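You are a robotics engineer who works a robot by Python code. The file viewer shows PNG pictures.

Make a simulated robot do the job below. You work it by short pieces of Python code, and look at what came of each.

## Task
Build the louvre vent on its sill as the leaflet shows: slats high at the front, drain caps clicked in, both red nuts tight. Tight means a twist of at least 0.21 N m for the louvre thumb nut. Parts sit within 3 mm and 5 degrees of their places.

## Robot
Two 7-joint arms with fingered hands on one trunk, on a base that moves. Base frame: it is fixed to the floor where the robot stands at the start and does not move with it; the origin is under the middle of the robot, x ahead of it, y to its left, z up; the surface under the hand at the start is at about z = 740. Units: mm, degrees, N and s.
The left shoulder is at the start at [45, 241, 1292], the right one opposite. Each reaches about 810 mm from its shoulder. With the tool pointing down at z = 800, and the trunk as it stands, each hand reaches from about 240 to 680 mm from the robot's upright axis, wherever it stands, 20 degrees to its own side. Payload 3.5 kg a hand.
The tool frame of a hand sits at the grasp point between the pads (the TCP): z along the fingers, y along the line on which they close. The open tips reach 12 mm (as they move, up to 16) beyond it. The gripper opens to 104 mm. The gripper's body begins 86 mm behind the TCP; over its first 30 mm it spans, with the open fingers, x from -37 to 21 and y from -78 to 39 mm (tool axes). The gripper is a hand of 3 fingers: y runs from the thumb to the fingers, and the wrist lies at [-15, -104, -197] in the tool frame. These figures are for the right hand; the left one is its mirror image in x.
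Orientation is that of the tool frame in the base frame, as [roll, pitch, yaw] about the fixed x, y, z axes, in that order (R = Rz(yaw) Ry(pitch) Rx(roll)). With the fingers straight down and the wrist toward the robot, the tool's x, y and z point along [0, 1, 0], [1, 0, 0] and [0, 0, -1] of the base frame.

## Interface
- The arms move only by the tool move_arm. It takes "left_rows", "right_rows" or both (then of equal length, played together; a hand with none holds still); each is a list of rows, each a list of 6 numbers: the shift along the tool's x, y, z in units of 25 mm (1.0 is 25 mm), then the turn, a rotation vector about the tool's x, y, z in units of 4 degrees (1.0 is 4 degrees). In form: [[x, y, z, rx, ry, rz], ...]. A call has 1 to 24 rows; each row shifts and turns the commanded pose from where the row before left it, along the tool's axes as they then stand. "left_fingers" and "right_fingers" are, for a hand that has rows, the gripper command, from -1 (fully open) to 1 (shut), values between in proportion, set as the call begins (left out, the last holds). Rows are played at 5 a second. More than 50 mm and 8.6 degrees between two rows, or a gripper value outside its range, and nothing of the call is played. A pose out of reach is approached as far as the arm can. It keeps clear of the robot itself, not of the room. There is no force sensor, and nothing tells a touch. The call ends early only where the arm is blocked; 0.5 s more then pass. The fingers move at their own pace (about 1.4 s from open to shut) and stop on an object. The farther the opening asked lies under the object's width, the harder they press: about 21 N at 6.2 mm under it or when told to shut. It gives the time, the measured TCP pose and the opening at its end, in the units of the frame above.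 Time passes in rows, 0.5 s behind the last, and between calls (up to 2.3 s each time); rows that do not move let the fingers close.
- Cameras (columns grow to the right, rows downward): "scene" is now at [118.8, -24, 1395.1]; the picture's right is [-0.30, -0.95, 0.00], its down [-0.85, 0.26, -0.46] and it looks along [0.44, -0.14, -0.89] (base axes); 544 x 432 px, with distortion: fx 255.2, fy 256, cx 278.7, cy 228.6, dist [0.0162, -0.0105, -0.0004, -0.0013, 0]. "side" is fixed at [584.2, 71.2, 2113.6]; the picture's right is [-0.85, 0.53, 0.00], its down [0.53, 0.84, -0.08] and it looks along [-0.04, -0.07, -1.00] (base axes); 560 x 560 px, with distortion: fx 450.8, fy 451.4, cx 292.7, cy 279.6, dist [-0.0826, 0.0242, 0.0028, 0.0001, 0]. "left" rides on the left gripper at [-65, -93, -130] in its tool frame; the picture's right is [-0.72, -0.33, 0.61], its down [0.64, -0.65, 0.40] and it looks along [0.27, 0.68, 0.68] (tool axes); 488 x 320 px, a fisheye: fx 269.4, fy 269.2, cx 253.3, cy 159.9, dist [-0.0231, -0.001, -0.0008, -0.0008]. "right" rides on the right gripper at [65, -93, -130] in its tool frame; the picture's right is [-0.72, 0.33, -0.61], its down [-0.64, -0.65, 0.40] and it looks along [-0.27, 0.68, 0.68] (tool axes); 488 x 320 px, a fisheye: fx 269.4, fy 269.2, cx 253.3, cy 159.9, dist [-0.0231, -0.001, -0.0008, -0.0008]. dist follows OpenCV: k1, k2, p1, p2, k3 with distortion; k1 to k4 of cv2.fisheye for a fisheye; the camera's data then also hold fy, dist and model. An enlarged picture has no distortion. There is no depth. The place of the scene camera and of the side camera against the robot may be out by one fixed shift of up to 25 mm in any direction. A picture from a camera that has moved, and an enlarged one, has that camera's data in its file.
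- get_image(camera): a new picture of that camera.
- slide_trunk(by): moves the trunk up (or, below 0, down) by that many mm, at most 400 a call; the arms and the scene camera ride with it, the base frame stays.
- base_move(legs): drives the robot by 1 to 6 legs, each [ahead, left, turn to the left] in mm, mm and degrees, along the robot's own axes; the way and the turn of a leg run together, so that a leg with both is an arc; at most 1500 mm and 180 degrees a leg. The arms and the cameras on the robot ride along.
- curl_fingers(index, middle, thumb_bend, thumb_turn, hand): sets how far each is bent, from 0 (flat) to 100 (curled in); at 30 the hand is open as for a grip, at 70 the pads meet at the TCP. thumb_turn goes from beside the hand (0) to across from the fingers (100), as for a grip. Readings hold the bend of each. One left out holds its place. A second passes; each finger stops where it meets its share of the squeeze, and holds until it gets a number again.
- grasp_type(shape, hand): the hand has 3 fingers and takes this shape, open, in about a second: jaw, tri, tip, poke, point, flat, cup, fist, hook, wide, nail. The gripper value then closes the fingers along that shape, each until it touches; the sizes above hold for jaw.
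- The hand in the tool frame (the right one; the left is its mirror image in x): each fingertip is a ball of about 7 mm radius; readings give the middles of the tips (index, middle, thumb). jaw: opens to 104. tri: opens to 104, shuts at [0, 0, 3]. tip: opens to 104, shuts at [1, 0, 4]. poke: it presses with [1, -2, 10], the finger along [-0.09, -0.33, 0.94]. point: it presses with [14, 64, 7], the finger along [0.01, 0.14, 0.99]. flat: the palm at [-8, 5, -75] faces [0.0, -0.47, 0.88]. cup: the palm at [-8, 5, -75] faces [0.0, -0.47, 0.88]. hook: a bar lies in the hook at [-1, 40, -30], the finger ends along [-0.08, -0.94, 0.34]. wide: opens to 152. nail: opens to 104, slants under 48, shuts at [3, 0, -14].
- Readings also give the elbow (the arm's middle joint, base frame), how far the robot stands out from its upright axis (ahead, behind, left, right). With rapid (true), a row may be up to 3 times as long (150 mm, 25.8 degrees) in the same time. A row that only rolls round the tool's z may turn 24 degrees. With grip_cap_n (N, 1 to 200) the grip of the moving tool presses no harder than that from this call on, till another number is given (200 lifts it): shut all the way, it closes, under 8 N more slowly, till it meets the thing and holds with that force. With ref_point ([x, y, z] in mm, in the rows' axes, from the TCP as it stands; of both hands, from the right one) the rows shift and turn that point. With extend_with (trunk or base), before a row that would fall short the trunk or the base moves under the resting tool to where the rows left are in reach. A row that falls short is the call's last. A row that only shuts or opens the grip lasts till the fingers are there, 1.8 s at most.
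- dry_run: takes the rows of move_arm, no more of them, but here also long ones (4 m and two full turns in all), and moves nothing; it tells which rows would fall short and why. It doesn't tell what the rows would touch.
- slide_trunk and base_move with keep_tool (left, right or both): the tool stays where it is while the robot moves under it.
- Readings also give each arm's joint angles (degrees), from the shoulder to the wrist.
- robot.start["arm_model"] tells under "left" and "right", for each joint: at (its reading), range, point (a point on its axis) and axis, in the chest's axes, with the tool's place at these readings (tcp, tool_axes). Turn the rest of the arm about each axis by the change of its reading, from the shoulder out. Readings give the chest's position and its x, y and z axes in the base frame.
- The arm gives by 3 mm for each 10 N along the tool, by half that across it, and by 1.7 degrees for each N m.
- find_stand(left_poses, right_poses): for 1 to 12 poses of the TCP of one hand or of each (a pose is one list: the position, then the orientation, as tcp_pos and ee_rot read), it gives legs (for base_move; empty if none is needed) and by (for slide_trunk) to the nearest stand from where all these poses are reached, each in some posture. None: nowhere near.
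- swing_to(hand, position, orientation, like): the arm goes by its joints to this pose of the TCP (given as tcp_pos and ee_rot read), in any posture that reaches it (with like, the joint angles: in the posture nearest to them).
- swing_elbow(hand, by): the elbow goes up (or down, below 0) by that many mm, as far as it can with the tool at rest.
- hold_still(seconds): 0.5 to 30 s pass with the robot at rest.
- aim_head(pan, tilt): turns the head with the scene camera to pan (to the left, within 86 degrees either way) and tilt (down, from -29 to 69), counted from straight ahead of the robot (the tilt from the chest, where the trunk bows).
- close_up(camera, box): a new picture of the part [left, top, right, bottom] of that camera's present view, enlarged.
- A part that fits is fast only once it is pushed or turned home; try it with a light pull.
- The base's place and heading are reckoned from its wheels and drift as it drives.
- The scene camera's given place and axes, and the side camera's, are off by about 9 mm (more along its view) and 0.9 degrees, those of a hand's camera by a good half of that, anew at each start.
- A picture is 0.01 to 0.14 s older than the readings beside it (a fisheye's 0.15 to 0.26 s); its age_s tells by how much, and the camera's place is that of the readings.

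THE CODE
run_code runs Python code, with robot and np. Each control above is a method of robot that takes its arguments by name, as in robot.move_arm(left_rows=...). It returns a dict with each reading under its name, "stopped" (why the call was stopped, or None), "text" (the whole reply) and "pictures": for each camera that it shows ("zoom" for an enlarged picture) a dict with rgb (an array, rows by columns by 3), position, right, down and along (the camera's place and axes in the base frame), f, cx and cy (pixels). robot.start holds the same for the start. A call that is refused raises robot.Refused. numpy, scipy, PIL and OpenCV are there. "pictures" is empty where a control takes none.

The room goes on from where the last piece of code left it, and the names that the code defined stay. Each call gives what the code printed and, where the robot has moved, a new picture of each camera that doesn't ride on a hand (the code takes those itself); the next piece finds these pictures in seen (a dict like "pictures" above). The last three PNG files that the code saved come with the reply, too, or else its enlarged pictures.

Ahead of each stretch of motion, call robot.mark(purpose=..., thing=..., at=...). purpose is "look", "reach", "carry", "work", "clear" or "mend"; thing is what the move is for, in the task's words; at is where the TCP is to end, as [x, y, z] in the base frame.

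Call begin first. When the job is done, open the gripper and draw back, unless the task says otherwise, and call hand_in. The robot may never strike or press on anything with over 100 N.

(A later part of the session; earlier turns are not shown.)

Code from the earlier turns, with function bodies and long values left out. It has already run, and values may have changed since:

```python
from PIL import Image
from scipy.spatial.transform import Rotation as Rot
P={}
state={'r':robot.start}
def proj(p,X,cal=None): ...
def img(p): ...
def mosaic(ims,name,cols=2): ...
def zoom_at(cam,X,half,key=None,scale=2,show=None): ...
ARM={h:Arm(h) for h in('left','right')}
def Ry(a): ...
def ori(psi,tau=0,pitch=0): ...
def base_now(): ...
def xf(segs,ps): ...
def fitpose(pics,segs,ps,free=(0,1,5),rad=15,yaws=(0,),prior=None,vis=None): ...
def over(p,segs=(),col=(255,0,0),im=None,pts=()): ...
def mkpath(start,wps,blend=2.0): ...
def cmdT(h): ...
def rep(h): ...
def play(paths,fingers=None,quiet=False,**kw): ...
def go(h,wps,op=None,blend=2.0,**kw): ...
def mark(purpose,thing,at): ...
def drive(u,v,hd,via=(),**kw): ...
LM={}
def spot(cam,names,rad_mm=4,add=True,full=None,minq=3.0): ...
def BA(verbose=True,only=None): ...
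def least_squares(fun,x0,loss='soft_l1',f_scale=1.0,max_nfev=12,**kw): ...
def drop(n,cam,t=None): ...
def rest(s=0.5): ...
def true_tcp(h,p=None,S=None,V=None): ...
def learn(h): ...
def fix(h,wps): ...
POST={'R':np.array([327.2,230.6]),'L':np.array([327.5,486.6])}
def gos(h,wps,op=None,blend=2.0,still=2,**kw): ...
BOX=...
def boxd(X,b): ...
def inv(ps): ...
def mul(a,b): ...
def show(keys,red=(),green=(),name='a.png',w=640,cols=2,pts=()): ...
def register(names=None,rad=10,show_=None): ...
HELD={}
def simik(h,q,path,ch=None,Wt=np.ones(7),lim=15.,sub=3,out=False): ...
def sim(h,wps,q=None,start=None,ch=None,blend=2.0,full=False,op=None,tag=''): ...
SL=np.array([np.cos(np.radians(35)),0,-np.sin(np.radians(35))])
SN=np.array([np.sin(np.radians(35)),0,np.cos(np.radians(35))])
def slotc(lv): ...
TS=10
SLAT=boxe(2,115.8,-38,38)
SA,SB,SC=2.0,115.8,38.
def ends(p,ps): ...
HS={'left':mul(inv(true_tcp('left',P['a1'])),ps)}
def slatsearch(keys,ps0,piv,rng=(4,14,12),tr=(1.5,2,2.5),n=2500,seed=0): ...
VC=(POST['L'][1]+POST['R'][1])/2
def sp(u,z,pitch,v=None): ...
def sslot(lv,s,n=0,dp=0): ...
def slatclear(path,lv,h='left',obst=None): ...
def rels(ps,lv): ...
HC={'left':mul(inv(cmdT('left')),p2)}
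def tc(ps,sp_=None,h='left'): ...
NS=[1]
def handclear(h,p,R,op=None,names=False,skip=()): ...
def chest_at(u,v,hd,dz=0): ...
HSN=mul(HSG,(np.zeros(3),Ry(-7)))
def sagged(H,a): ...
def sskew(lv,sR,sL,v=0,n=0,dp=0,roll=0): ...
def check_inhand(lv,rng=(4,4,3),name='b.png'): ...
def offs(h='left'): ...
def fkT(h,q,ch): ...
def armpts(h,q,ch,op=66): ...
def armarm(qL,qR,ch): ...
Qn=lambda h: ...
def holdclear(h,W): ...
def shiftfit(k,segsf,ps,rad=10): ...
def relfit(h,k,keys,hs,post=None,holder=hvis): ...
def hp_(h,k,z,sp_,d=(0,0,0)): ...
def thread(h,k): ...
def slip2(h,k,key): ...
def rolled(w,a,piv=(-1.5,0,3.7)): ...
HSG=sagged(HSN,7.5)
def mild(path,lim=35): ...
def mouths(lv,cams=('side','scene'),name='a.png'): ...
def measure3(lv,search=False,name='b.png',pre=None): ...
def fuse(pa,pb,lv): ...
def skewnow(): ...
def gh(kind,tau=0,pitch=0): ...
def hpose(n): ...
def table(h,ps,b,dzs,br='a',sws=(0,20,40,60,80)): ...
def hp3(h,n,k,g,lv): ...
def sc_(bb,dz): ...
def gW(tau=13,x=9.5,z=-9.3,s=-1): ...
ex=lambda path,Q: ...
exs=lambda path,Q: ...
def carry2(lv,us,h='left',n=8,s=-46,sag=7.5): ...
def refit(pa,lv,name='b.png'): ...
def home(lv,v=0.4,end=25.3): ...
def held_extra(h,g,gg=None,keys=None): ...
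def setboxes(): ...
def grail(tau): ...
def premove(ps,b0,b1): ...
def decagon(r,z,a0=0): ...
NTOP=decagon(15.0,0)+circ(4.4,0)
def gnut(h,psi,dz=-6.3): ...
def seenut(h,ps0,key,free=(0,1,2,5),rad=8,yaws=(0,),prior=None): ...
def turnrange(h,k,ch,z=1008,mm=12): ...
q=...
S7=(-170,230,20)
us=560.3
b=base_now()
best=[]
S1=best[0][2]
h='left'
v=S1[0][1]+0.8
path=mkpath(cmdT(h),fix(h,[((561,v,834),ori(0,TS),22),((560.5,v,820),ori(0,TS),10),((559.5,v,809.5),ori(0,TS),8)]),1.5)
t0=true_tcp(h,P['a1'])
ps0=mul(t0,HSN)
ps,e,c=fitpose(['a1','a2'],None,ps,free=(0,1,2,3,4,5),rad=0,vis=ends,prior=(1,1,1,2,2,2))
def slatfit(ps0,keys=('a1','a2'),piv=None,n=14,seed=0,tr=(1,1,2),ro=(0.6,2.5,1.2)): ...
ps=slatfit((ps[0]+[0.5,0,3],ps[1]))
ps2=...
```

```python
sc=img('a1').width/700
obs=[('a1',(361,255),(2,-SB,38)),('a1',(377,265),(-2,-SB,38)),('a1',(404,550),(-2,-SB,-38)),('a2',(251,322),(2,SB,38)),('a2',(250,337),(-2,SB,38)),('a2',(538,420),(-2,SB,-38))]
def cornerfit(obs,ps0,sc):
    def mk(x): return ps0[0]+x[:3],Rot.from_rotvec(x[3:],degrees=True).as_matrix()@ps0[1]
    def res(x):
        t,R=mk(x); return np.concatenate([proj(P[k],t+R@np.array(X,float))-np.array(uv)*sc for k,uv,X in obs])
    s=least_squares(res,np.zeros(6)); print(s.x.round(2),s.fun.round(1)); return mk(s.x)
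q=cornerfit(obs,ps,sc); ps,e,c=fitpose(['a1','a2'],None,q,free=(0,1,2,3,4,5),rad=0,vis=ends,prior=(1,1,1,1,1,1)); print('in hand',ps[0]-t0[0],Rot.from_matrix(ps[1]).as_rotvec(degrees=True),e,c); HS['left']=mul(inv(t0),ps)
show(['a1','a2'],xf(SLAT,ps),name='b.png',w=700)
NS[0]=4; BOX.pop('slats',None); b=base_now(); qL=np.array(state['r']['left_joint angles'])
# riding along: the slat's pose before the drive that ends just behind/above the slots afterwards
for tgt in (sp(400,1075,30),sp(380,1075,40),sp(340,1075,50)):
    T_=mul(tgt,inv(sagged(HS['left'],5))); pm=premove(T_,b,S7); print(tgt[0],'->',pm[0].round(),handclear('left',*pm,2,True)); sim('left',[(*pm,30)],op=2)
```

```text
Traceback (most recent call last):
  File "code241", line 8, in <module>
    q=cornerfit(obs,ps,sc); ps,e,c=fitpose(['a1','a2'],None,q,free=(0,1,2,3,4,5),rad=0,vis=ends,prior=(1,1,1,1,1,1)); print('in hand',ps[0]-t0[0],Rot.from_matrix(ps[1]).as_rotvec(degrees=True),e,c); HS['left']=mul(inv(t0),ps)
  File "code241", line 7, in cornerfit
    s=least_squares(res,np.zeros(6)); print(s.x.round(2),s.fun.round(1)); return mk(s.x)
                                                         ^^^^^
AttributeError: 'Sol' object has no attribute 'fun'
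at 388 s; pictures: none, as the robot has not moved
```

```python
def cornerfit(obs,ps0,sc):
    def mk(x): return ps0[0]+x[:3],Rot.from_rotvec(x[3:],degrees=True).as_matrix()@ps0[1]
    def res(x):
        t,R=mk(x); return np.concatenate([np.ravel(proj(P[k],t+R@np.array(X,float)))-np.array(uv)*sc for k,uv,X in obs])
    s=least_squares(res,np.zeros(6)); print(s.x.round(2),res(s.x).round(1)); return mk(s.x)
q=cornerfit(obs,ps,sc); ps,e,c=fitpose(['a1','a2'],None,q,free=(0,1,2,3,4,5),rad=0,vis=ends,prior=(1,1,1,1,1,1)); print('in hand',ps[0]-t0[0],Rot.from_matrix(ps[1]).as_rotvec(degrees=True),e,c); HS['left']=mul(inv(t0),ps)
show(['a1','a2'],xf(SLAT,ps),name='b.png',w=700)
NS[0]=4; BOX.pop('slats',None); b=base_now(); qL=np.array(state['r']['left_joint angles'])
for tgt in (sp(400,1075,30),sp(380,1075,40),sp(340,1075,50)):
    T_=mul(tgt,inv(sagged(HS['left'],5))); pm=premove(T_,b,S7); print(tgt[0],'->',pm[0].round(),handclear('left',*pm,2,True)); sim('left',[(*pm,30)],op=2)
```

```text
[-0.88 -0.83 -1.43  0.85  3.02  0.54] [-1.2 -6.7  4.6  0.5 -0.8  1.5  0.6 -3.9 -2.7  6.4  3.  -0.2]
in hand [ -1.67  -1.07 -27.7 ] [ 0.41  2.75 -4.59] 0.09153230565549803 195
[ 400.   358.6 1075. ] -> [ 538.   99. 1099.] {}
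 left 14 rows; margin 39 (j4) min|q6| 51 err 0.0 {} q [82, 20, -91, 103, 2, -58, 96] elbow [ 374.  516. 1203.]
[ 380.   358.6 1075. ] -> [ 517.  111. 1096.] {}
 left 14 rows; margin 33 (j4) min|q6| 52 err 0.0 {} q [75, 23, -93, 109, -18, -62, 102] elbow [ 362.  533. 1171.]
[ 340.   358.6 1075. ] -> [ 480.  133. 1093.] {}
 left 13 rows; margin 27 (j4) min|q6| 52 err 0.0 {'postR': 29} q [68, 26, -96, 116, -38, -68, 107] elbow [ 345.  554. 1139.]
at 388 s; pictures: b.png
```

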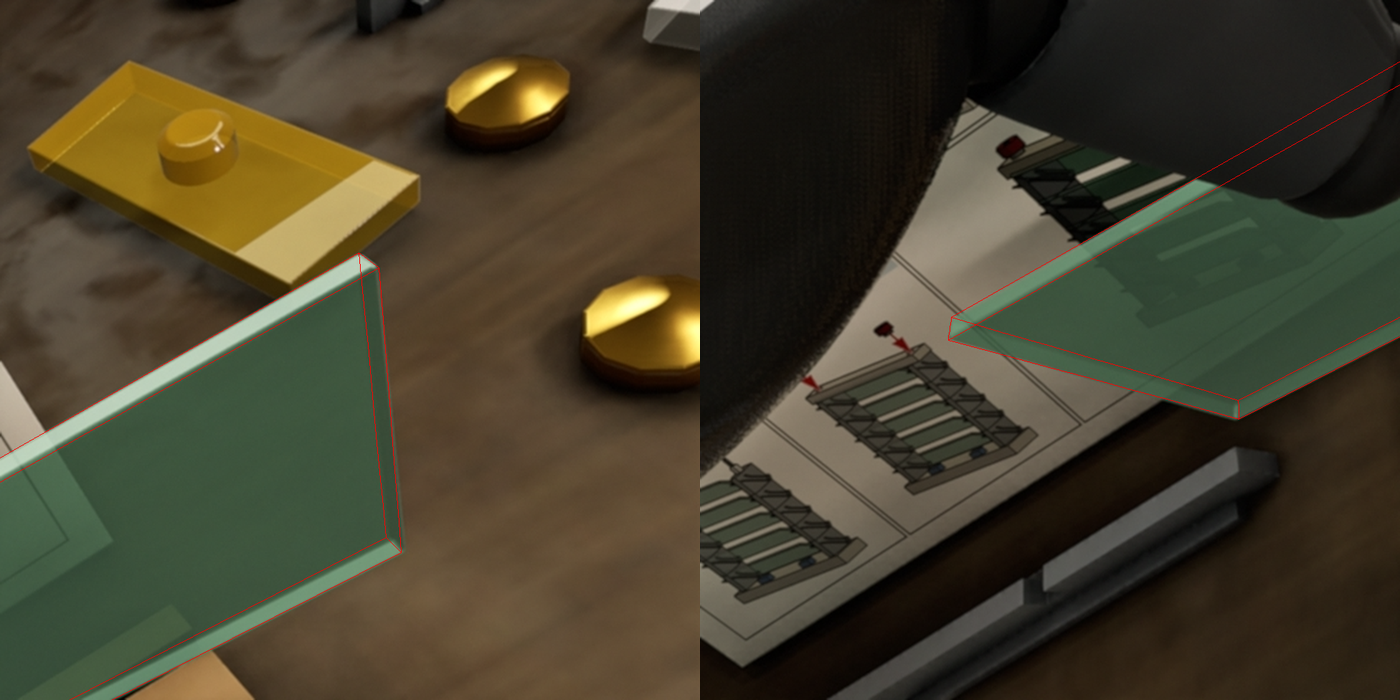

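```python
T_=lambda ps,a,v:(*mul(ps,inv(sagged(HS['left'],a))),v)
dzn=state['r']['chest position'][2]-1293.3; qR=np.array(state['r']['right_joint angles'])
for A in (sp(500,985,16,VC-4),sp(485,1000,20,VC-2),sp(470,1010,24)):
    WA=[T_(sp(545,900,4,VC-22),0,35),T_(A,3,30)]; q=sim('left',fix('left',WA),op=2); o=[]
    for a in np.linspace(0,1,9)[1:]:
        ch_=chest_at(*(b+(np.array(S7)-b)*a),dzn); q=simik('left',q,[WA[-1][:2]],ch_); m=np.minimum(q-ARM['left'].rng[:,0],ARM['left'].rng[:,1]-q).min()
        pts=armpts('left',q,ch_,2); o.append((round(m),round(q[5]),round(q[3]),round(min((boxd(pts[:,:3],((POST[k][0]-6,POST[k][1]-6,769),(POST[k][0]+6,POST[k][1]+6,1012)))-pts[:,3]).min() for k in POST)),round(armarm(q,qR,ch_))))
    print(o); W=carry2(5,560)[1:]; sim('left',W+[tuple(mul(sslot(5,25),inv(HSG)))],q=q,ch=ch_,op=2)
print(handclear('right',*fkT('right',qR,ch_),22,True),fkT('right',qR,ch_)[0])
```

```text
left 8 rows; margin 11 (j4) min|q6| 53 err 0.0 {} q [75, 52, -96, 133, 5, -83, 107] elbow [ 307.  675. 1196.]
[(18, -78, 126, 101, 334), (25, -72, 119, 101, 312), (33, -67, 111, 101, 289), (42, -61, 102, 101, 265), (47, -55, 93, 101, 241), (40, -49, 82, 101, 216), (31, -42, 69, 101, 191), (21, -33, 54, 101, 168)]
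 left 16 rows; margin 23 (j2) min|q6| 35 err 0.0 {'louvre': 16} q [54, 26, -101, 101, -68, -62, 119] elbow [ -44.  647. 1079.]
 left 9 rows; margin 6 (j4) min|q6| 53 err 0.0 {} q [74, 53, -97, 138, 0, -88, 108] elbow [ 304.  678. 1193.]
[(12, -82, 132, 100, 339), (19, -76, 125, 100, 317), (27, -71, 117, 100, 294), (35, -65, 109, 100, 270), (44, -59, 100, 100, 245), (43, -52, 90, 100, 220), (36, -46, 79, 100, 194), (27, -38, 66, 100, 169)]
 left 16 rows; margin 26 (j4) min|q6| 40 err 0.0 {'louvre': 16} q [55, 26, -103, 101, -68, -63, 120] elbow [ -39.  647. 1083.]
 left 9 rows; margin 2 (j4) min|q6| 53 err 0.0 {} q [72, 53, -99, 142, -7, -93, 109] elbow [ 301.  679. 1187.]
[(8, -87, 136, 98, 343), (14, -81, 130, 98, 322), (22, -74, 122, 98, 299), (29, -68, 115, 98, 275), (38, -62, 106, 98, 250), (46, -56, 97, 98, 224), (39, -49, 87, 98, 198), (31, -42, 76, 98, 171)]
 left 15 rows; margin 27 (j4) min|q6| 44 err 0.0 {'louvre': 16} q [56, 26, -105, 101, -67, -65, 121] elbow [ -34.  647. 1088.]
{} [304.17  80.11 983.17]
at 388 s; pictures: none, as the robot has not moved
```

```python
for A in (sp(505,950,28,VC-6),sp(500,960,34,VC-6),sp(495,965,40,VC-4)):
    WA=[T_(sp(548,880,5,VC-26),0,35),T_(A,4.5,26)]; q=sim('left',fix('left',WA),op=2); o=[]
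    for a in np.linspace(0,1,9)[1:]:
        ch_=chest_at(*(b+(np.array(S7)-b)*a),dzn); q=simik('left',q,[WA[-1][:2]],ch_); m=np.minimum(q-ARM['left'].rng[:,0],ARM['left'].rng[:,1]-q).min()
        pts=armpts('left',q,ch_,2); o.append((round(m),round(q[5]),round(q[3]),round(min((boxd(pts[:,:3],((POST[k][0]-6,POST[k][1]-6,769),(POST[k][0]+6,POST[k][1]+6,1012)))-pts[:,3]).min() for k in POST)),round(893-72-pts[-8,1] if False else 893-72-pts[-16,1])))
    print(o); W=carry2(5,560)[1:]; sim('left',W+[tuple(mul(sslot(5,25),inv(HSG)))],q=q,ch=ch_,op=2)
```

```text
left 8 rows; margin 17 (j4) min|q6| 53 err 0.0 {} q [63, 49, -101, 127, -23, -85, 114] elbow [ 296.  665. 1151.]
[(22, -80, 122, 43, 158), (29, -74, 115, 45, 163), (36, -67, 108, 47, 172), (44, -61, 100, 50, 184), (47, -55, 91, 52, 199), (40, -48, 81, 52, 220), (32, -40, 69, 52, 246), (22, -31, 55, 52, 281)]
 left 17 rows; margin 24 (j2) min|q6| 33 err 0.0 {'louvre': 16} q [60, 25, -109, 101, -65, -68, 122] elbow [ -23.  647. 1099.]
 left 8 rows; margin 16 (j4) min|q6| 53 err 0.0 {} q [61, 48, -103, 128, -32, -89, 115] elbow [ 292.  663. 1142.]
[(21, -83, 123, 39, 159), (27, -77, 117, 44, 163), (34, -71, 110, 47, 170), (42, -65, 102, 50, 181), (47, -58, 94, 50, 195), (41, -51, 84, 50, 214), (33, -44, 73, 50, 238), (25, -36, 60, 50, 269)]
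 left 17 rows; margin 26 (j2) min|q6| 37 err 0.0 {'louvre': 16} q [62, 24, -112, 101, -64, -70, 123] elbow [ -16.  646. 1105.]
 left 9 rows; margin 17 (j4) min|q6| 53 err 0.0 {'armL': 23} q [59, 48, -106, 127, -41, -92, 116] elbow [ 288.  662. 1133.]
[(22, -86, 122, 35, 160), (28, -80, 116, 41, 163), (34, -74, 110, 45, 170), (42, -68, 102, 48, 180), (45, -61, 94, 48, 193), (42, -55, 85, 48, 211), (35, -48, 75, 48, 234), (26, -40, 62, 48, 263)]
 left 16 rows; margin 27 (j4) min|q6| 41 err 0.0 {'louvre': 16} q [64, 23, -114, 101, -63, -71, 124] elbow [ -10.  645. 1111.]
at 388 s; pictures: none, as the robot has not moved
```

```python
A=sp(500,960,34,VC-6); WA=[T_(sp(548,880,5,VC-26),0,35),T_(A,4.5,26)]
go('left',fix('left',WA)); print(state['r']['left_fingertips'])
drive(*S7,keep_tool='left'); rest(0.5)
for h in ARM: rep(h)
print(state['r']['head pan, tilt'])
```

```text
left t=390.0 tcp [486.61 354.84 984.8 ] off cmd [ 0.69  0.32 -0.24] [0.13 0.4  0.07] open 0.2 q [61, 48, -103, 128, -32, -89, 115] elbow [ 291.  662. 1144.] chest z 1272.0
[[-5.8, 4.7, 4.1], [12.5, 6.3, 4.1], [-0.1, -6.7, 3.3]]
legs [[-164.4, -16.7, 29.6]] stopped None base [-173.43  233.16   20.18] stand 7
left t=395.0 tcp [485.8  357.85 982.8 ] off cmd [ 0.27  0.42 -0.3 ] [-0.1   0.01 -0.1 ] open 0.2 q [72, 1, -98, 58, -24, -35, 118] elbow [  63.  548. 1149.] chest z 1271.7
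right t=395.0 tcp [302.25  81.22 985.  ] off cmd [ 0.25  0.2  -0.1 ] [-0.18 -0.14 -0.  ] open 18.7 q [6, 54, 2, 123, 71, -75, -16] elbow [  73. -197. 1095.] chest z 1271.7
[-17.3, 62.8]
at 395 s; pictures: scene, side
```

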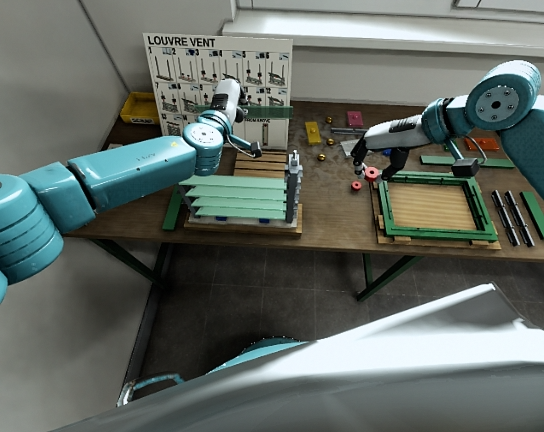

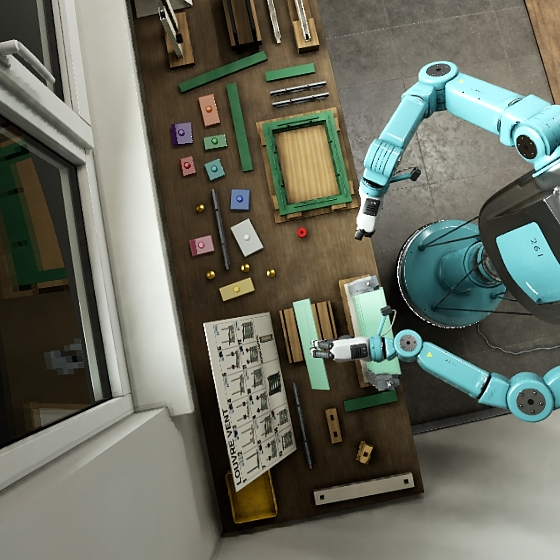

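```python
print(list(LM)); v=[('scene',state['r']['time_s'])]
o,ims=spot('scene',['sgNR','sgNL','bFR'],rad_mm=9,minq=8); BA(only=v)
o,i2=spot('scene',[k for k in LM if k not in('sgNR','sgNL','bFR','Ht','rN','rF')],rad_mm=3,minq=10); BA(only=v); print(base_now()); mosaic(ims+i2,'a.png',8)
```

```text
['sNR', 'sFR', 'bFR', 'bNR', 'bNL', 'rN', 'rF', 'sgFR', 'sgNR', 'sgNL', 'sgFL', 'Ht', 'skNR', 'skFR', 'skNL', 'skFL']
scene {'sgNR': ([-1.3, 2.6], np.float64(15.1), 'ok'), 'sgNL': ([-0.8, 2.6], np.float64(17.3), 'ok'), 'bFR': ([0.4, 2.9], np.float64(21.7), 'ok')}
stand 7 [0.3  2.33 0.21]
('scene', 395.0) [ 0.    0.   -0.03  0.    0.01  0.  ]
rms 0.21 []
scene {'sNR': ([-0.1, 0.8], np.float64(20.6), 'ok'), 'sFR': ([-5.0, 0.6], np.float64(0.8), 'BAD'), 'bNR': ([0.5, 0.0], np.float64(21.6), 'ok'), 'bNL': ([-0.0, -0.5], np.float64(9.5), 'BAD'), 'sgFR': ([-1.3, 3.7], np.float64(0.3), 'BAD'), 'sgFL': ([-0.8, 0.0], np.float64(11.6), 'ok'), 'skNL': ([4.5, 3.7], np.float64(0.5), 'BAD'), 'skFL': ([-5.6, 0.4], np.float64(1.3), 'BAD')}
stand 7 [-0.32  2.42  0.17]
('scene', 395.0) [-0.    0.    0.08  0.01 -0.03  0.  ]
rms 0.4 []
[-173.98  232.25   19.92]
at 395 s; pictures: a.png
```

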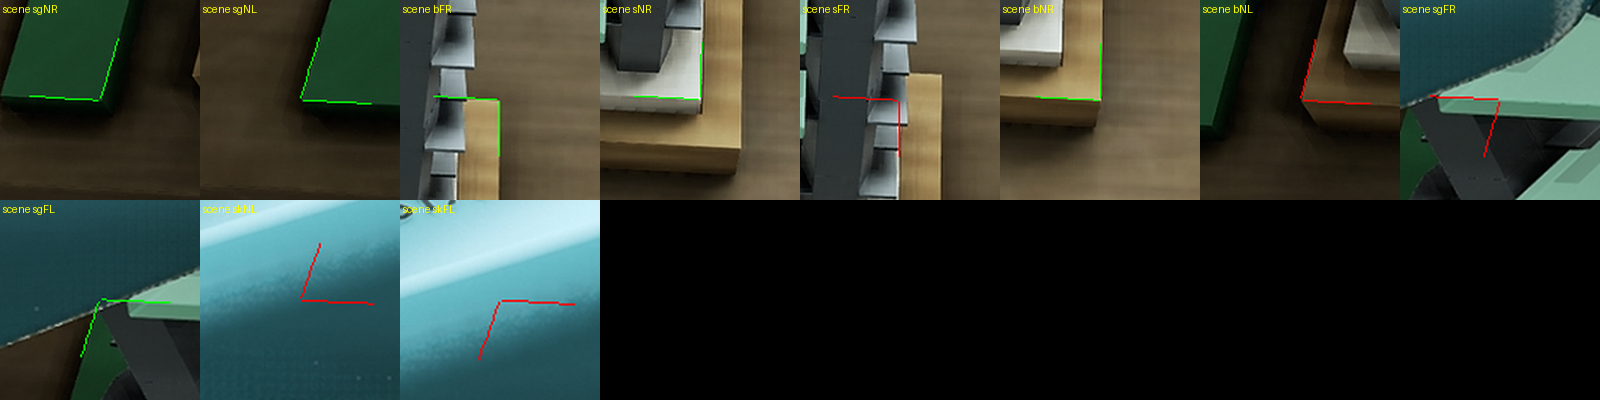

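```python
drop('sgFL','scene'); BA(only=v); print(base_now()); learn('left')
lv=5; zt=979.4
W=[T_(sp(415,zt+60,46),6,28),T_(sp(330,zt+64,55),7.5,24),T_(sslot(lv,-53,19),7.5,22),T_(sslot(lv,-46,8),7.5,14)]
BOX['slats']=((900,0,0),(901,1,1)); sim('left',fix('left',W),op=2); slatclear(mkpath(true_tcp('left'),W),5); BOX.pop('slats')
mark('carry','slat',W[-1][0])
gos('left',fix('left',W),still=2); print(state['r']['left_fingertips'])
HS['left']=sagged(HS['left'],7.5)
register(['bFR','sgNR','bNR','sgNL','Ht','rN','rF','sgFL'],rad=3)
MO=mouths(5,name='c.png')
pa,pb,t0=measure3(5,search=True); pb=refit(pa,5)
```

```text
stand 7 [-0.16  2.09  0.2 ]
('scene', 395.0) [-0.    0.    0.07  0.01 -0.01  0.  ]
rms 0.38 []
[-173.72  232.     19.96]
left true-cmd [ 0.27  0.42 -0.3 ] [-0.1   0.01 -0.1 ]
 left 14 rows; margin 26 (j4) min|q6| 37 err 0.0 {} q [57, 29, -108, 117, -64, -77, 115] elbow [ -47.  661. 1093.]
{'postR': 5.9, 'postL': 6.0, 'holdR': 17.1, 'holdL': 17.1, 'slats': 99}
left t=398.3 tcp [ 239.81  358.62 1028.9 ] off cmd [ 0.13 -1.13 -0.26] [0.17 0.27 0.06] open 0.2 q [57, 29, -108, 118, -64, -77, 115] elbow [ -48.  660. 1094.] chest z 1271.4
[[-5.4, 5.3, 5.1], [10.3, 5.9, 3.6], [-0.1, -6.7, 3.3]]
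scene {'bFR': ([-0.2, -0.4], np.float64(22.0), 'ok'), 'sgNR': ([-0.6, 0.2], np.float64(17.6), 'ok'), 'bNR': ([0.2, -0.5], np.float64(22.1), 'ok')}
scene {'sgNL': ([0.6, -0.5], np.float64(17.7), 'ok'), 'Ht': ([0.5, -1.6], np.float64(13.4), 'ok'), 'rN': ([-0.1, -0.8], np.float64(30.4), 'ok'), 'rF': ([-0.2, -0.9], np.float64(26.7), 'ok'), 'sgFL': ([-0.5, -0.5], np.float64(3.3), 'BAD')}
stand 7 [-0.21  3.66  0.12]
('scene', 398.3) [-0.    0.    0.08 -0.03 -0.02  0.  ]
rms 0.5 []
base [-174.4   233.42   19.88]
R side off [-0.46  0.56] yaw 0.9 taper end v -116.6 0.16 62
R scene off [-0.84  0.5 ] yaw 0.9 taper end v -116.6 0.11 58
L side off [-0.76  0.11] yaw -1.8 taper end v 117.5 0.25 59
L scene off [-0.91  0.13] yaw -2.4 taper end v 117.7 0.25 49
search [-0.26  0.49  0.59 -0.48 -1.75  1.68] 840
in hand [ 0.98  0.67 -0.22] [-0.27 -2.16  1.84] 0.09 180
leading corners (s,n,v): right -46.0 12.1 0.6  left -45.6 5.5 0.5  turn (about normal, length, slot) [-0.07 -1.81  1.64]
search [ 0.32  0.37  1.93 -0.24  1.4   0.21] 1624
side+scene 0.12 265 leading corners (s,n,v): right -46.3 10.6 -0.2  left -45.9 4.9 -0.2  turn (about normal, length, slot) [-0.11 -0.19  1.43]
side+scene 0.13 265 leading corners (s,n,v): right -46.3 10.6 -0.2  left -45.9 4.9 -0.2  turn (about normal, length, slot) [-0.1  -0.18  1.42]
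at 398 s; pictures: scene, side, c.png, b.png
```

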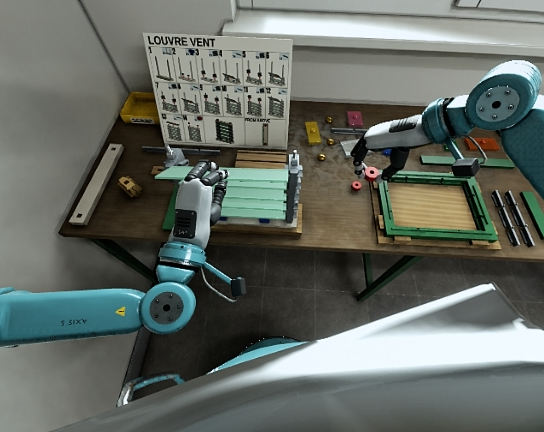

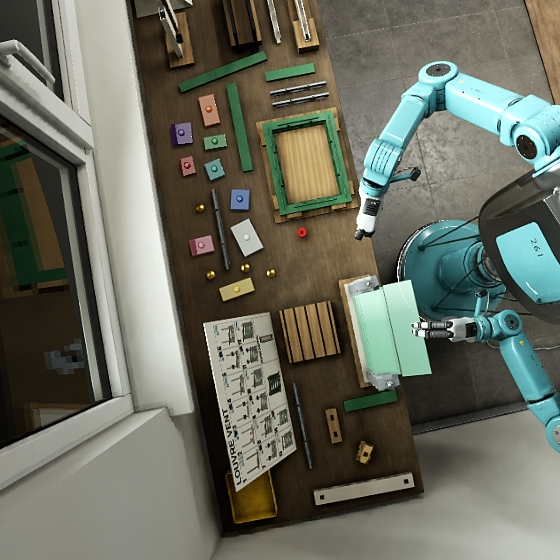

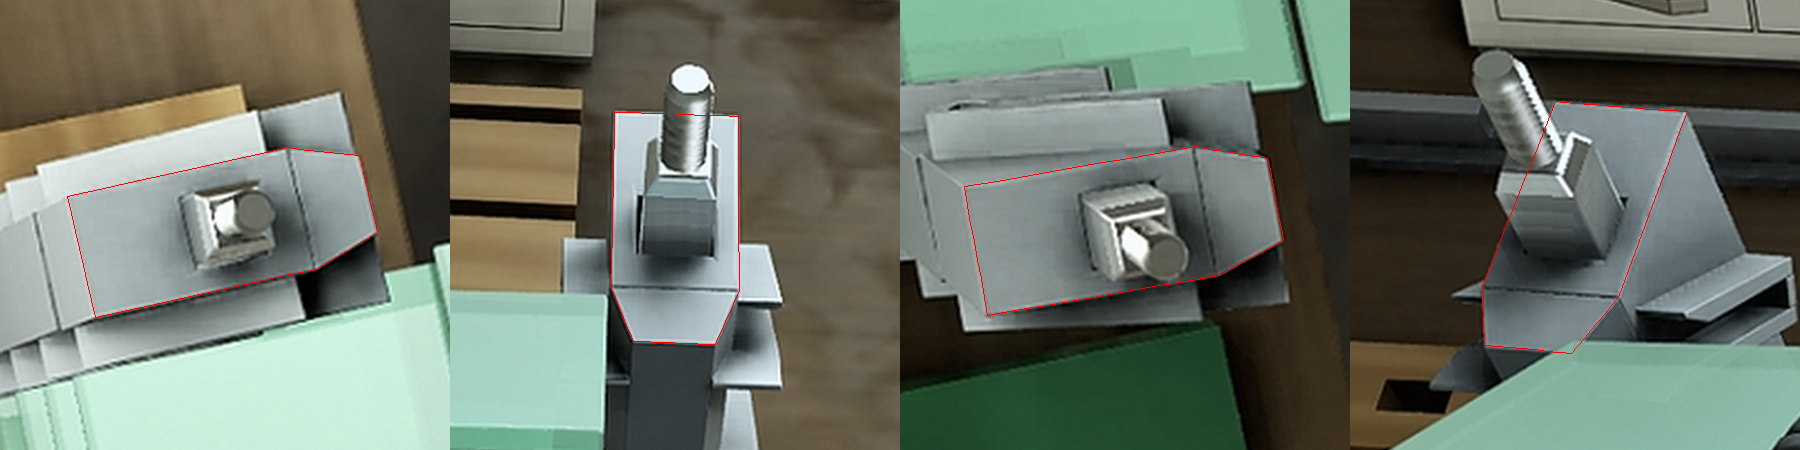

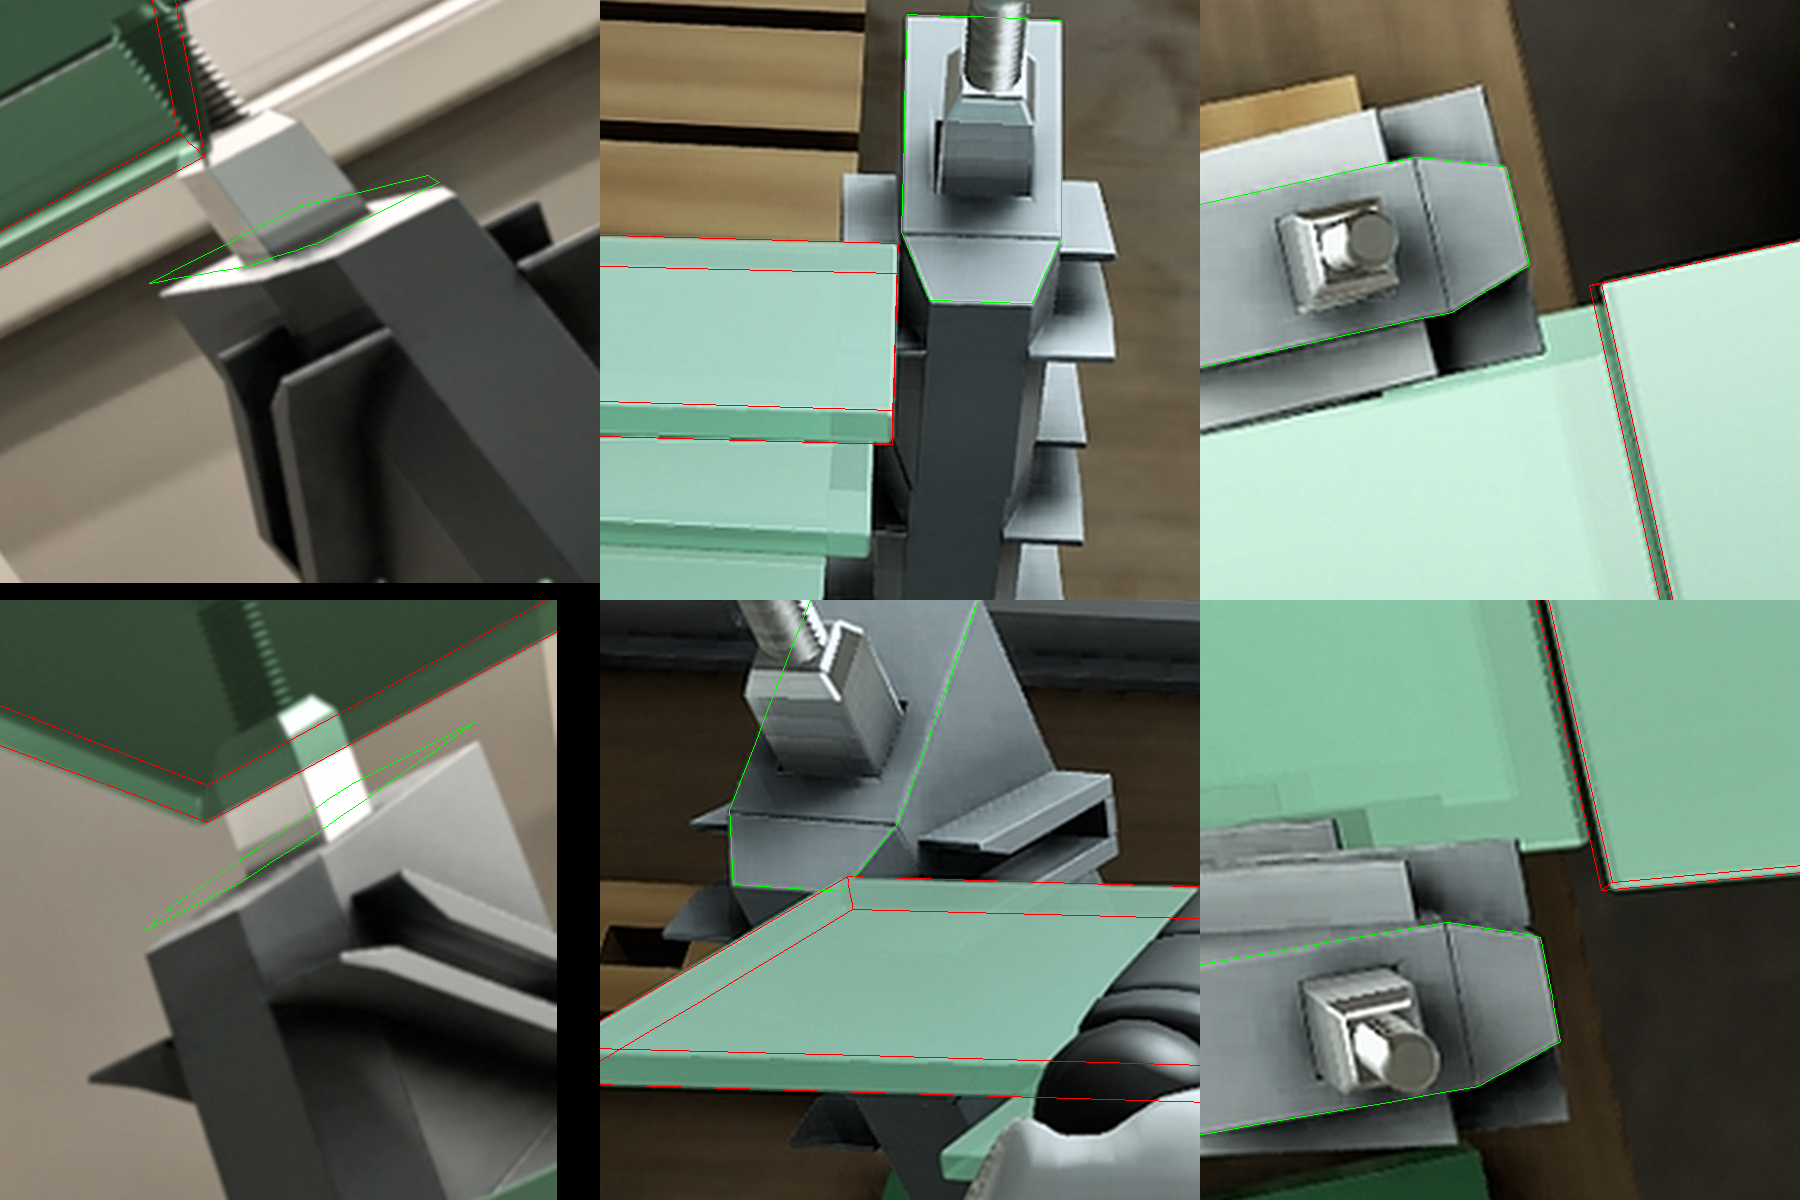

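```python
cur=fuse(pa,pb,5); HC['left']=mul(inv(cmdT('left')),cur); HS['left']=mul(inv(t0),pa); VM=0.47; lv=5
mark('work','slat',tc(sskew(lv,25,25,0))[0])
gos('left',[tc(sskew(lv,-36.5,-41.5,VM+.8,3),8),tc(sskew(lv,-24.5,-35.5,VM+1.2,.8),5)],blend=1.0,still=2)
def measure4(lv):
    t0=true_tcp('left'); ps1=mul(t0,HS['left'])
    for k,y in zip(('a1','a2'),(-112,112)): zoom_at('left',ps1[0]+ps1[1]@[0,y,0],62,k,2)
    for k,cam,y in (('a3','side',-105),('a6','side',105),('a4','scene',-105),('a5','scene',105)): zoom_at(cam,ps1[0]+ps1[1]@[0,y,-15],46 if cam=='scene' else 47,k,2)
    t0=true_tcp('left',P['a1']); ps1=mul(t0,HS['left']); piv=t0[0]+t0[1]@[0,0,3.4]
    ps=slatsearch(['a1','a2'],ps1,piv,rng=(2,2.5,2),tr=(.7,1,1),n=1000)
    pa,e,c=fitpose(['a1','a2'],None,ps,free=(0,1,2,3,4,5),rad=0,vis=ends,prior=(1,1,1,2,2,2)); d=mul(inv(ps1),pa); print('in hand',d[0],Rot.from_matrix(d[1]).as_rotvec(degrees=True),round(e,2),c); rels(pa,lv)
    return pa,refit((pa[0]-SN*0.5,pa[1]),lv),t0
pa,pb,t0=measure4(5); print(offs())
```

```text
fused [-46.2 -45.8  11.4   5.2  -0.2  -1. ]
left t=399.6 tcp [ 249.5   357.59 1014.9 ] off cmd [ 0.77 -1.62  0.02] [-0.08  0.12  0.17] open 0.2 q [56, 27, -107, 114, -63, -77, 113] elbow [ -43.  652. 1087.] chest z 1271.4
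search [-0.04  1.03  0.71 -0.78  0.8  -0.65] 839
in hand [-0.39  0.33  0.31] [-0.63  0.12 -0.5 ] 0.09 181
leading corners (s,n,v): right -25.6 1.7 2.3  left -34.2 2.0 2.2  turn (about normal, length, slot) [ 2.12 -0.96 -0.11]
side+scene 0.12 233 leading corners (s,n,v): right -24.7 1.4 2.1  left -35.1 0.8 1.9  turn (about normal, length, slot) [2.58 0.56 0.16]
[ 0.62  0.46 -1.62]
at 400 s; pictures: scene, side, b.png
```

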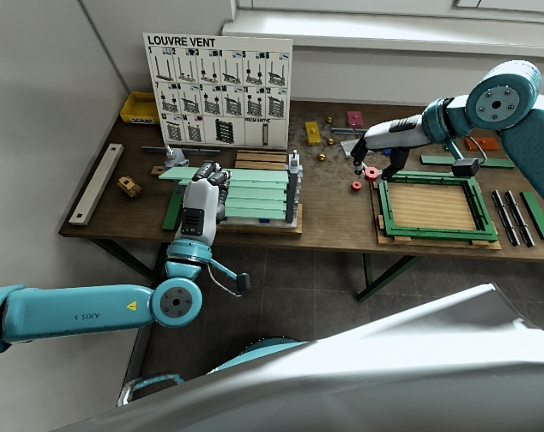

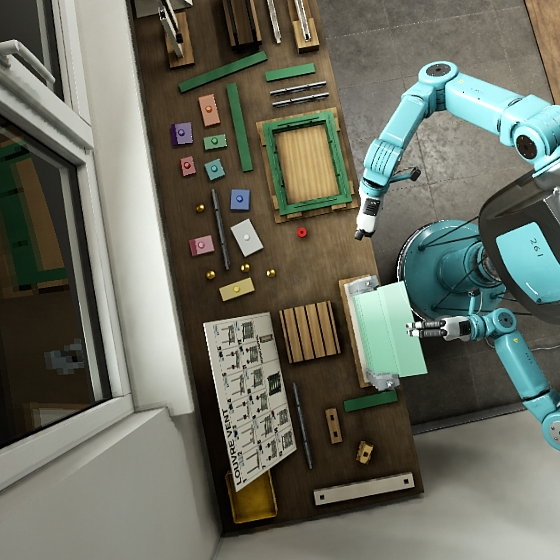

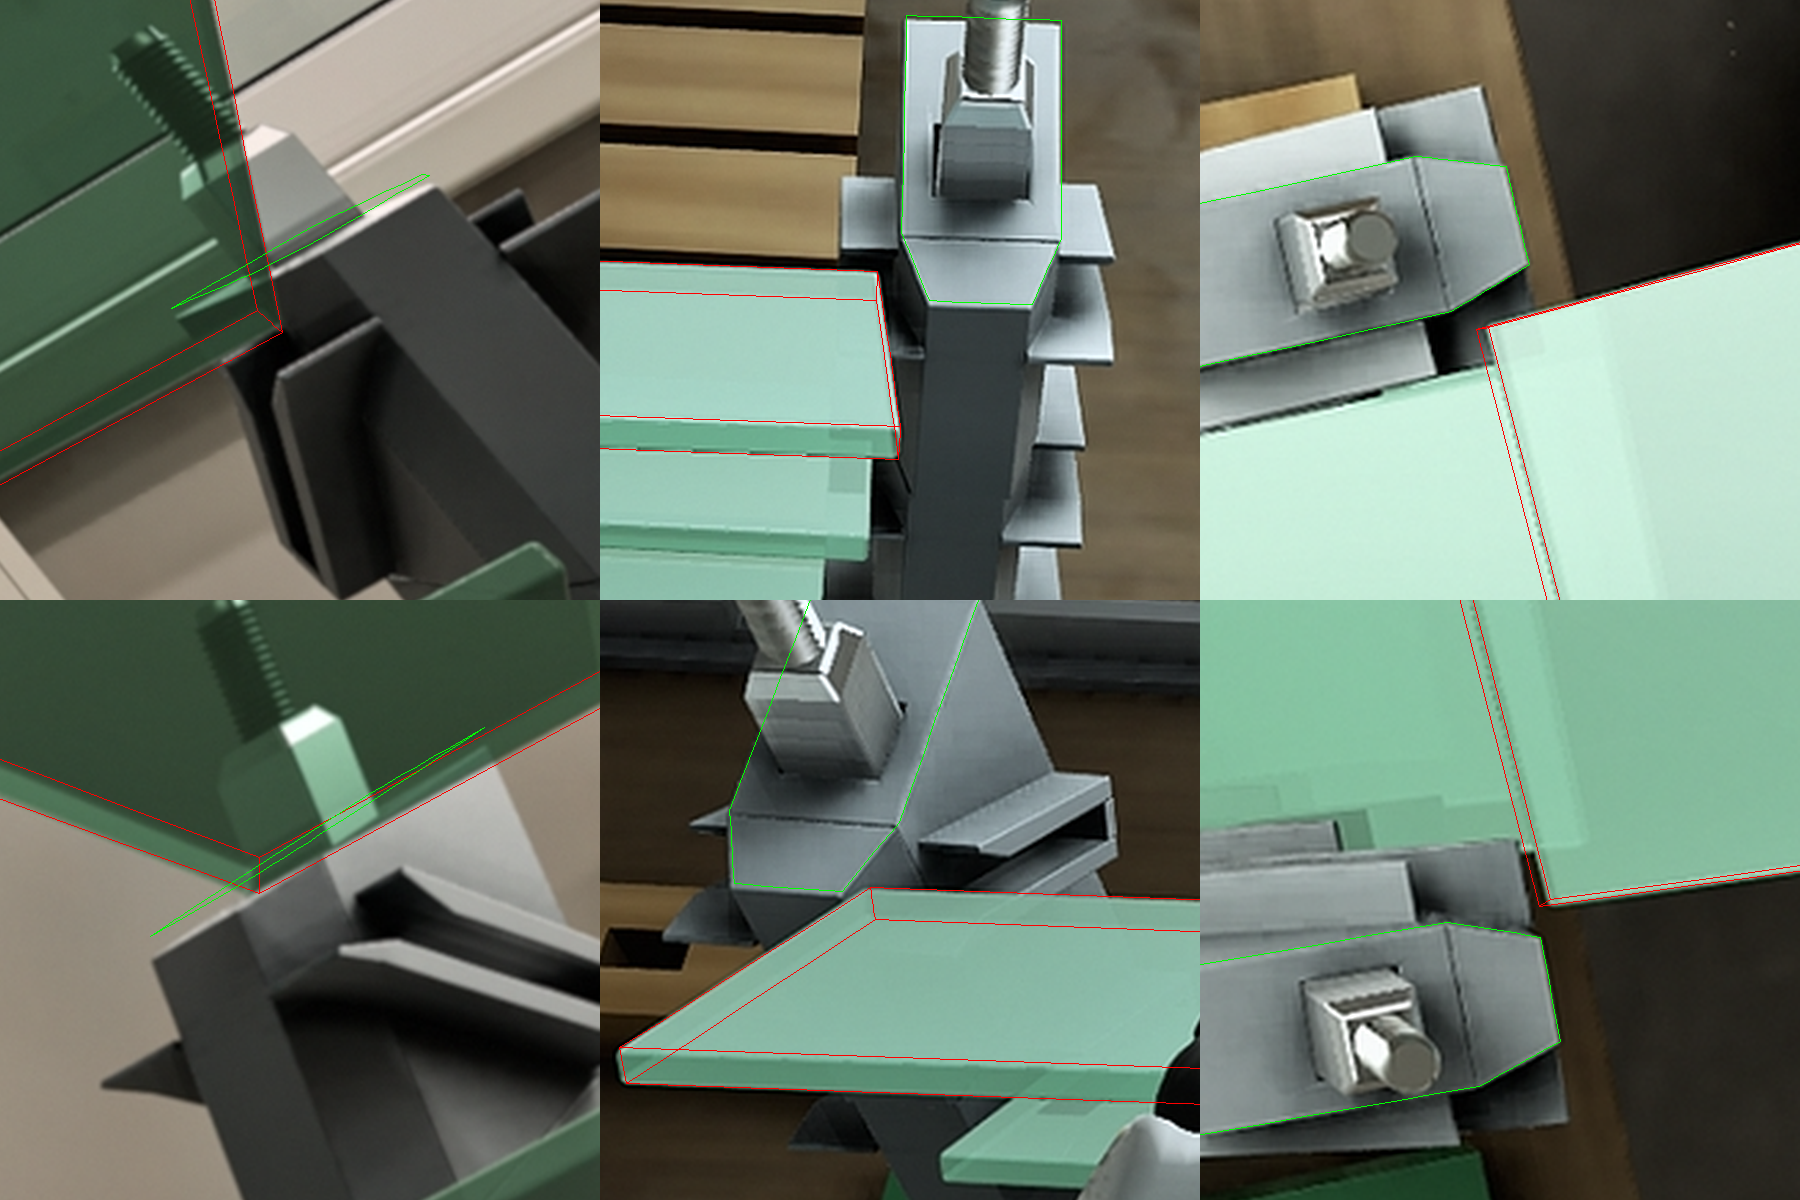

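```python
cur=fuse(pa,pb,5); cur=(cur[0]+SN*0.6-[0,0.2,0],cur[1]); HC['left']=mul(inv(cmdT('left')),cur); HS['left']=mul(inv(t0),pa)
gos('left',[tc(sskew(lv,-22.5,-33.5,VM+1.4,.5),4),tc(sskew(lv,-12.5,-24.5,VM+1.2,.3),5),tc(sskew(lv,-11.5,-23.5,VM-.6,.3),2)],blend=1.0,still=2)
pa,pb,t0=measure4(5); print(offs())
```

```text
fused [-25.2 -34.6   1.6   1.4   2.   -0.2]
left t=401.1 tcp [ 258.22  355.92 1007.5 ] off cmd [ 0.23 -0.61  1.03] [ 0.14 -0.14  0.18] open 0.2 q [56, 25, -107, 111, -62, -77, 113] elbow [ -36.  643. 1082.] chest z 1271.4
search [-0.03 -0.44  0.2   0.26  0.25  0.41] 804
in hand [ 0.54 -1.16 -0.52] [ 0.9  -0.02  0.89] 0.1 177
leading corners (s,n,v): right -10.4 3.3 -0.3  left -25.3 1.0 -0.7  turn (about normal, length, slot) [ 3.7  -0.92  0.53]
side+scene 0.15 225 leading corners (s,n,v): right -11.1 -0.6 -0.0  left -24.7 -0.6 -0.4  turn (about normal, length, slot) [3.35 0.74 0.02]
[-0.4   0.98 -0.61]
at 401 s; pictures: scene, side, b.png
```

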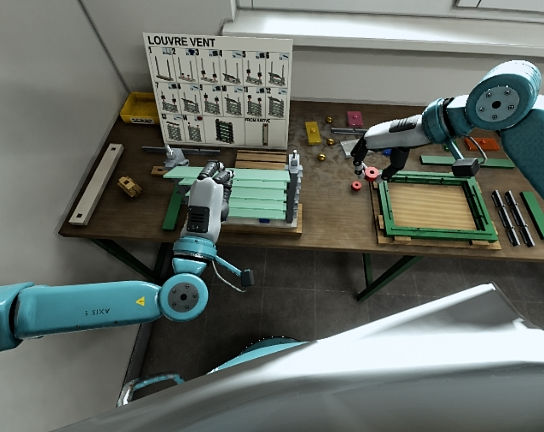

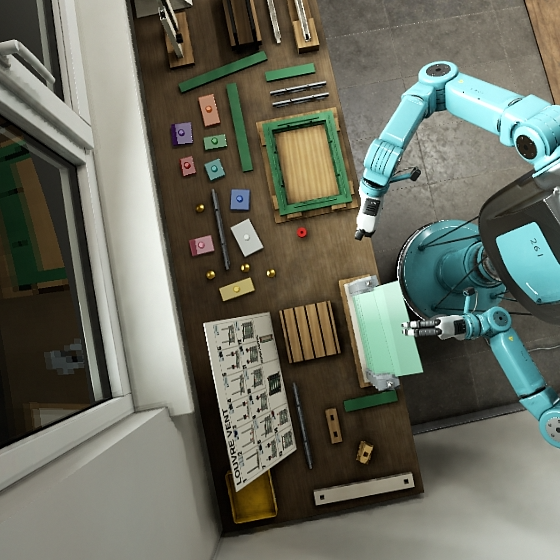

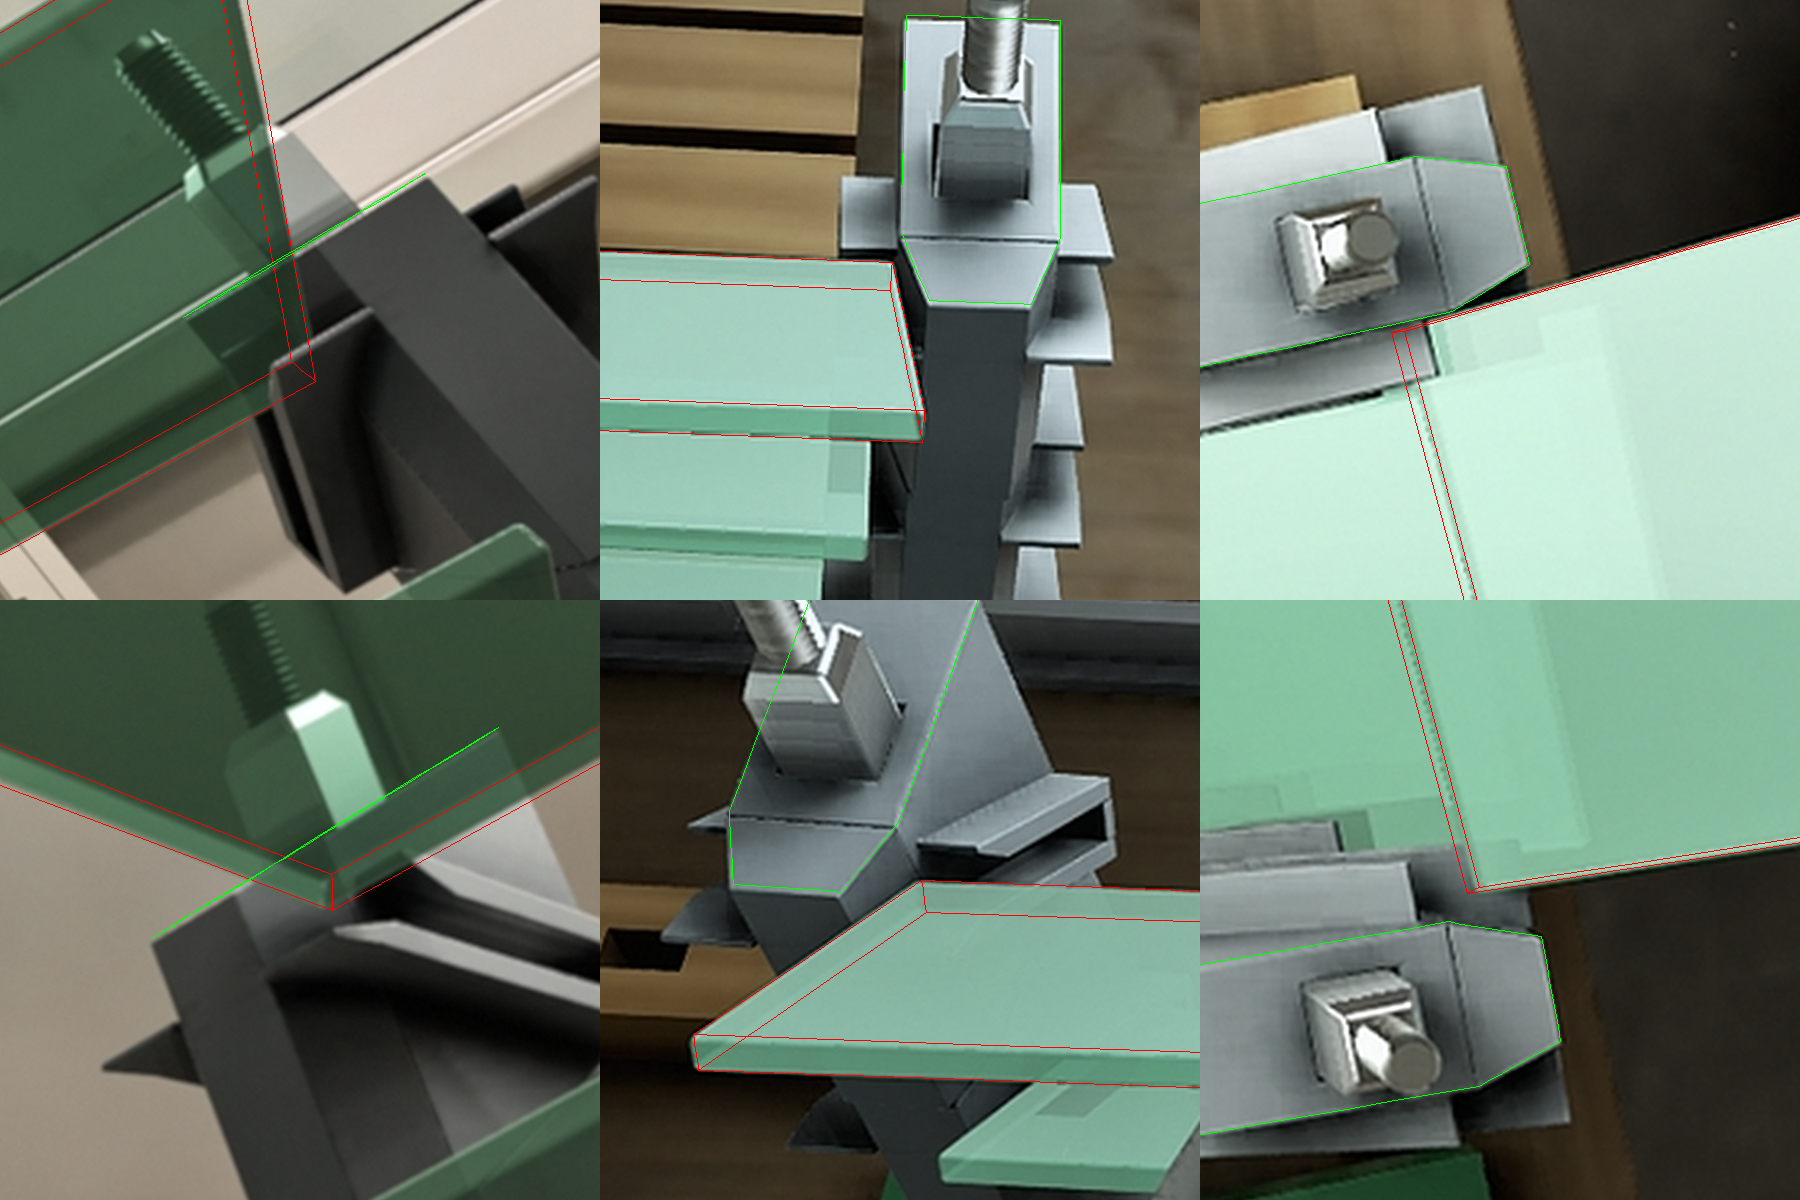

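```python
cur=sskew(5,-11,-24.8,-0.3,0.3,0,0.15); HC['left']=mul(inv(cmdT('left')),cur); HS['left']=mul(inv(t0),pa)
gos('left',[tc(sskew(lv,-11.5,-11.5,VM-.6),3),tc(sskew(lv,-4,-4,VM-.2),5)],blend=1.0,still=2)
ps,a=check_inhand(5); print(offs())
```

```text
left t=402.8 tcp [270.2  360.16 999.6 ] off cmd [ 0.97 -0.89  1.34] [-0.11  0.11  0.26] open 0.2 q [57, 26, -108, 108, -64, -73, 120] elbow [ -36.  652. 1091.] chest z 1271.6
search [-0.39  0.66  0.4   0.14 -0.03 -0.17] 789
in-hand change [ 0.05  0.34 -0.01] [-0.15 -0.   -0.21] 0.09 160
leading corners (s,n,v): right -2.9 2.7 0.5  left -3.3 0.8 0.5  turn (about normal, length, slot) [ 0.09 -0.69  0.49]
[ 0.02  1.66 -0.89]
at 403 s; pictures: scene, side, b.png
```

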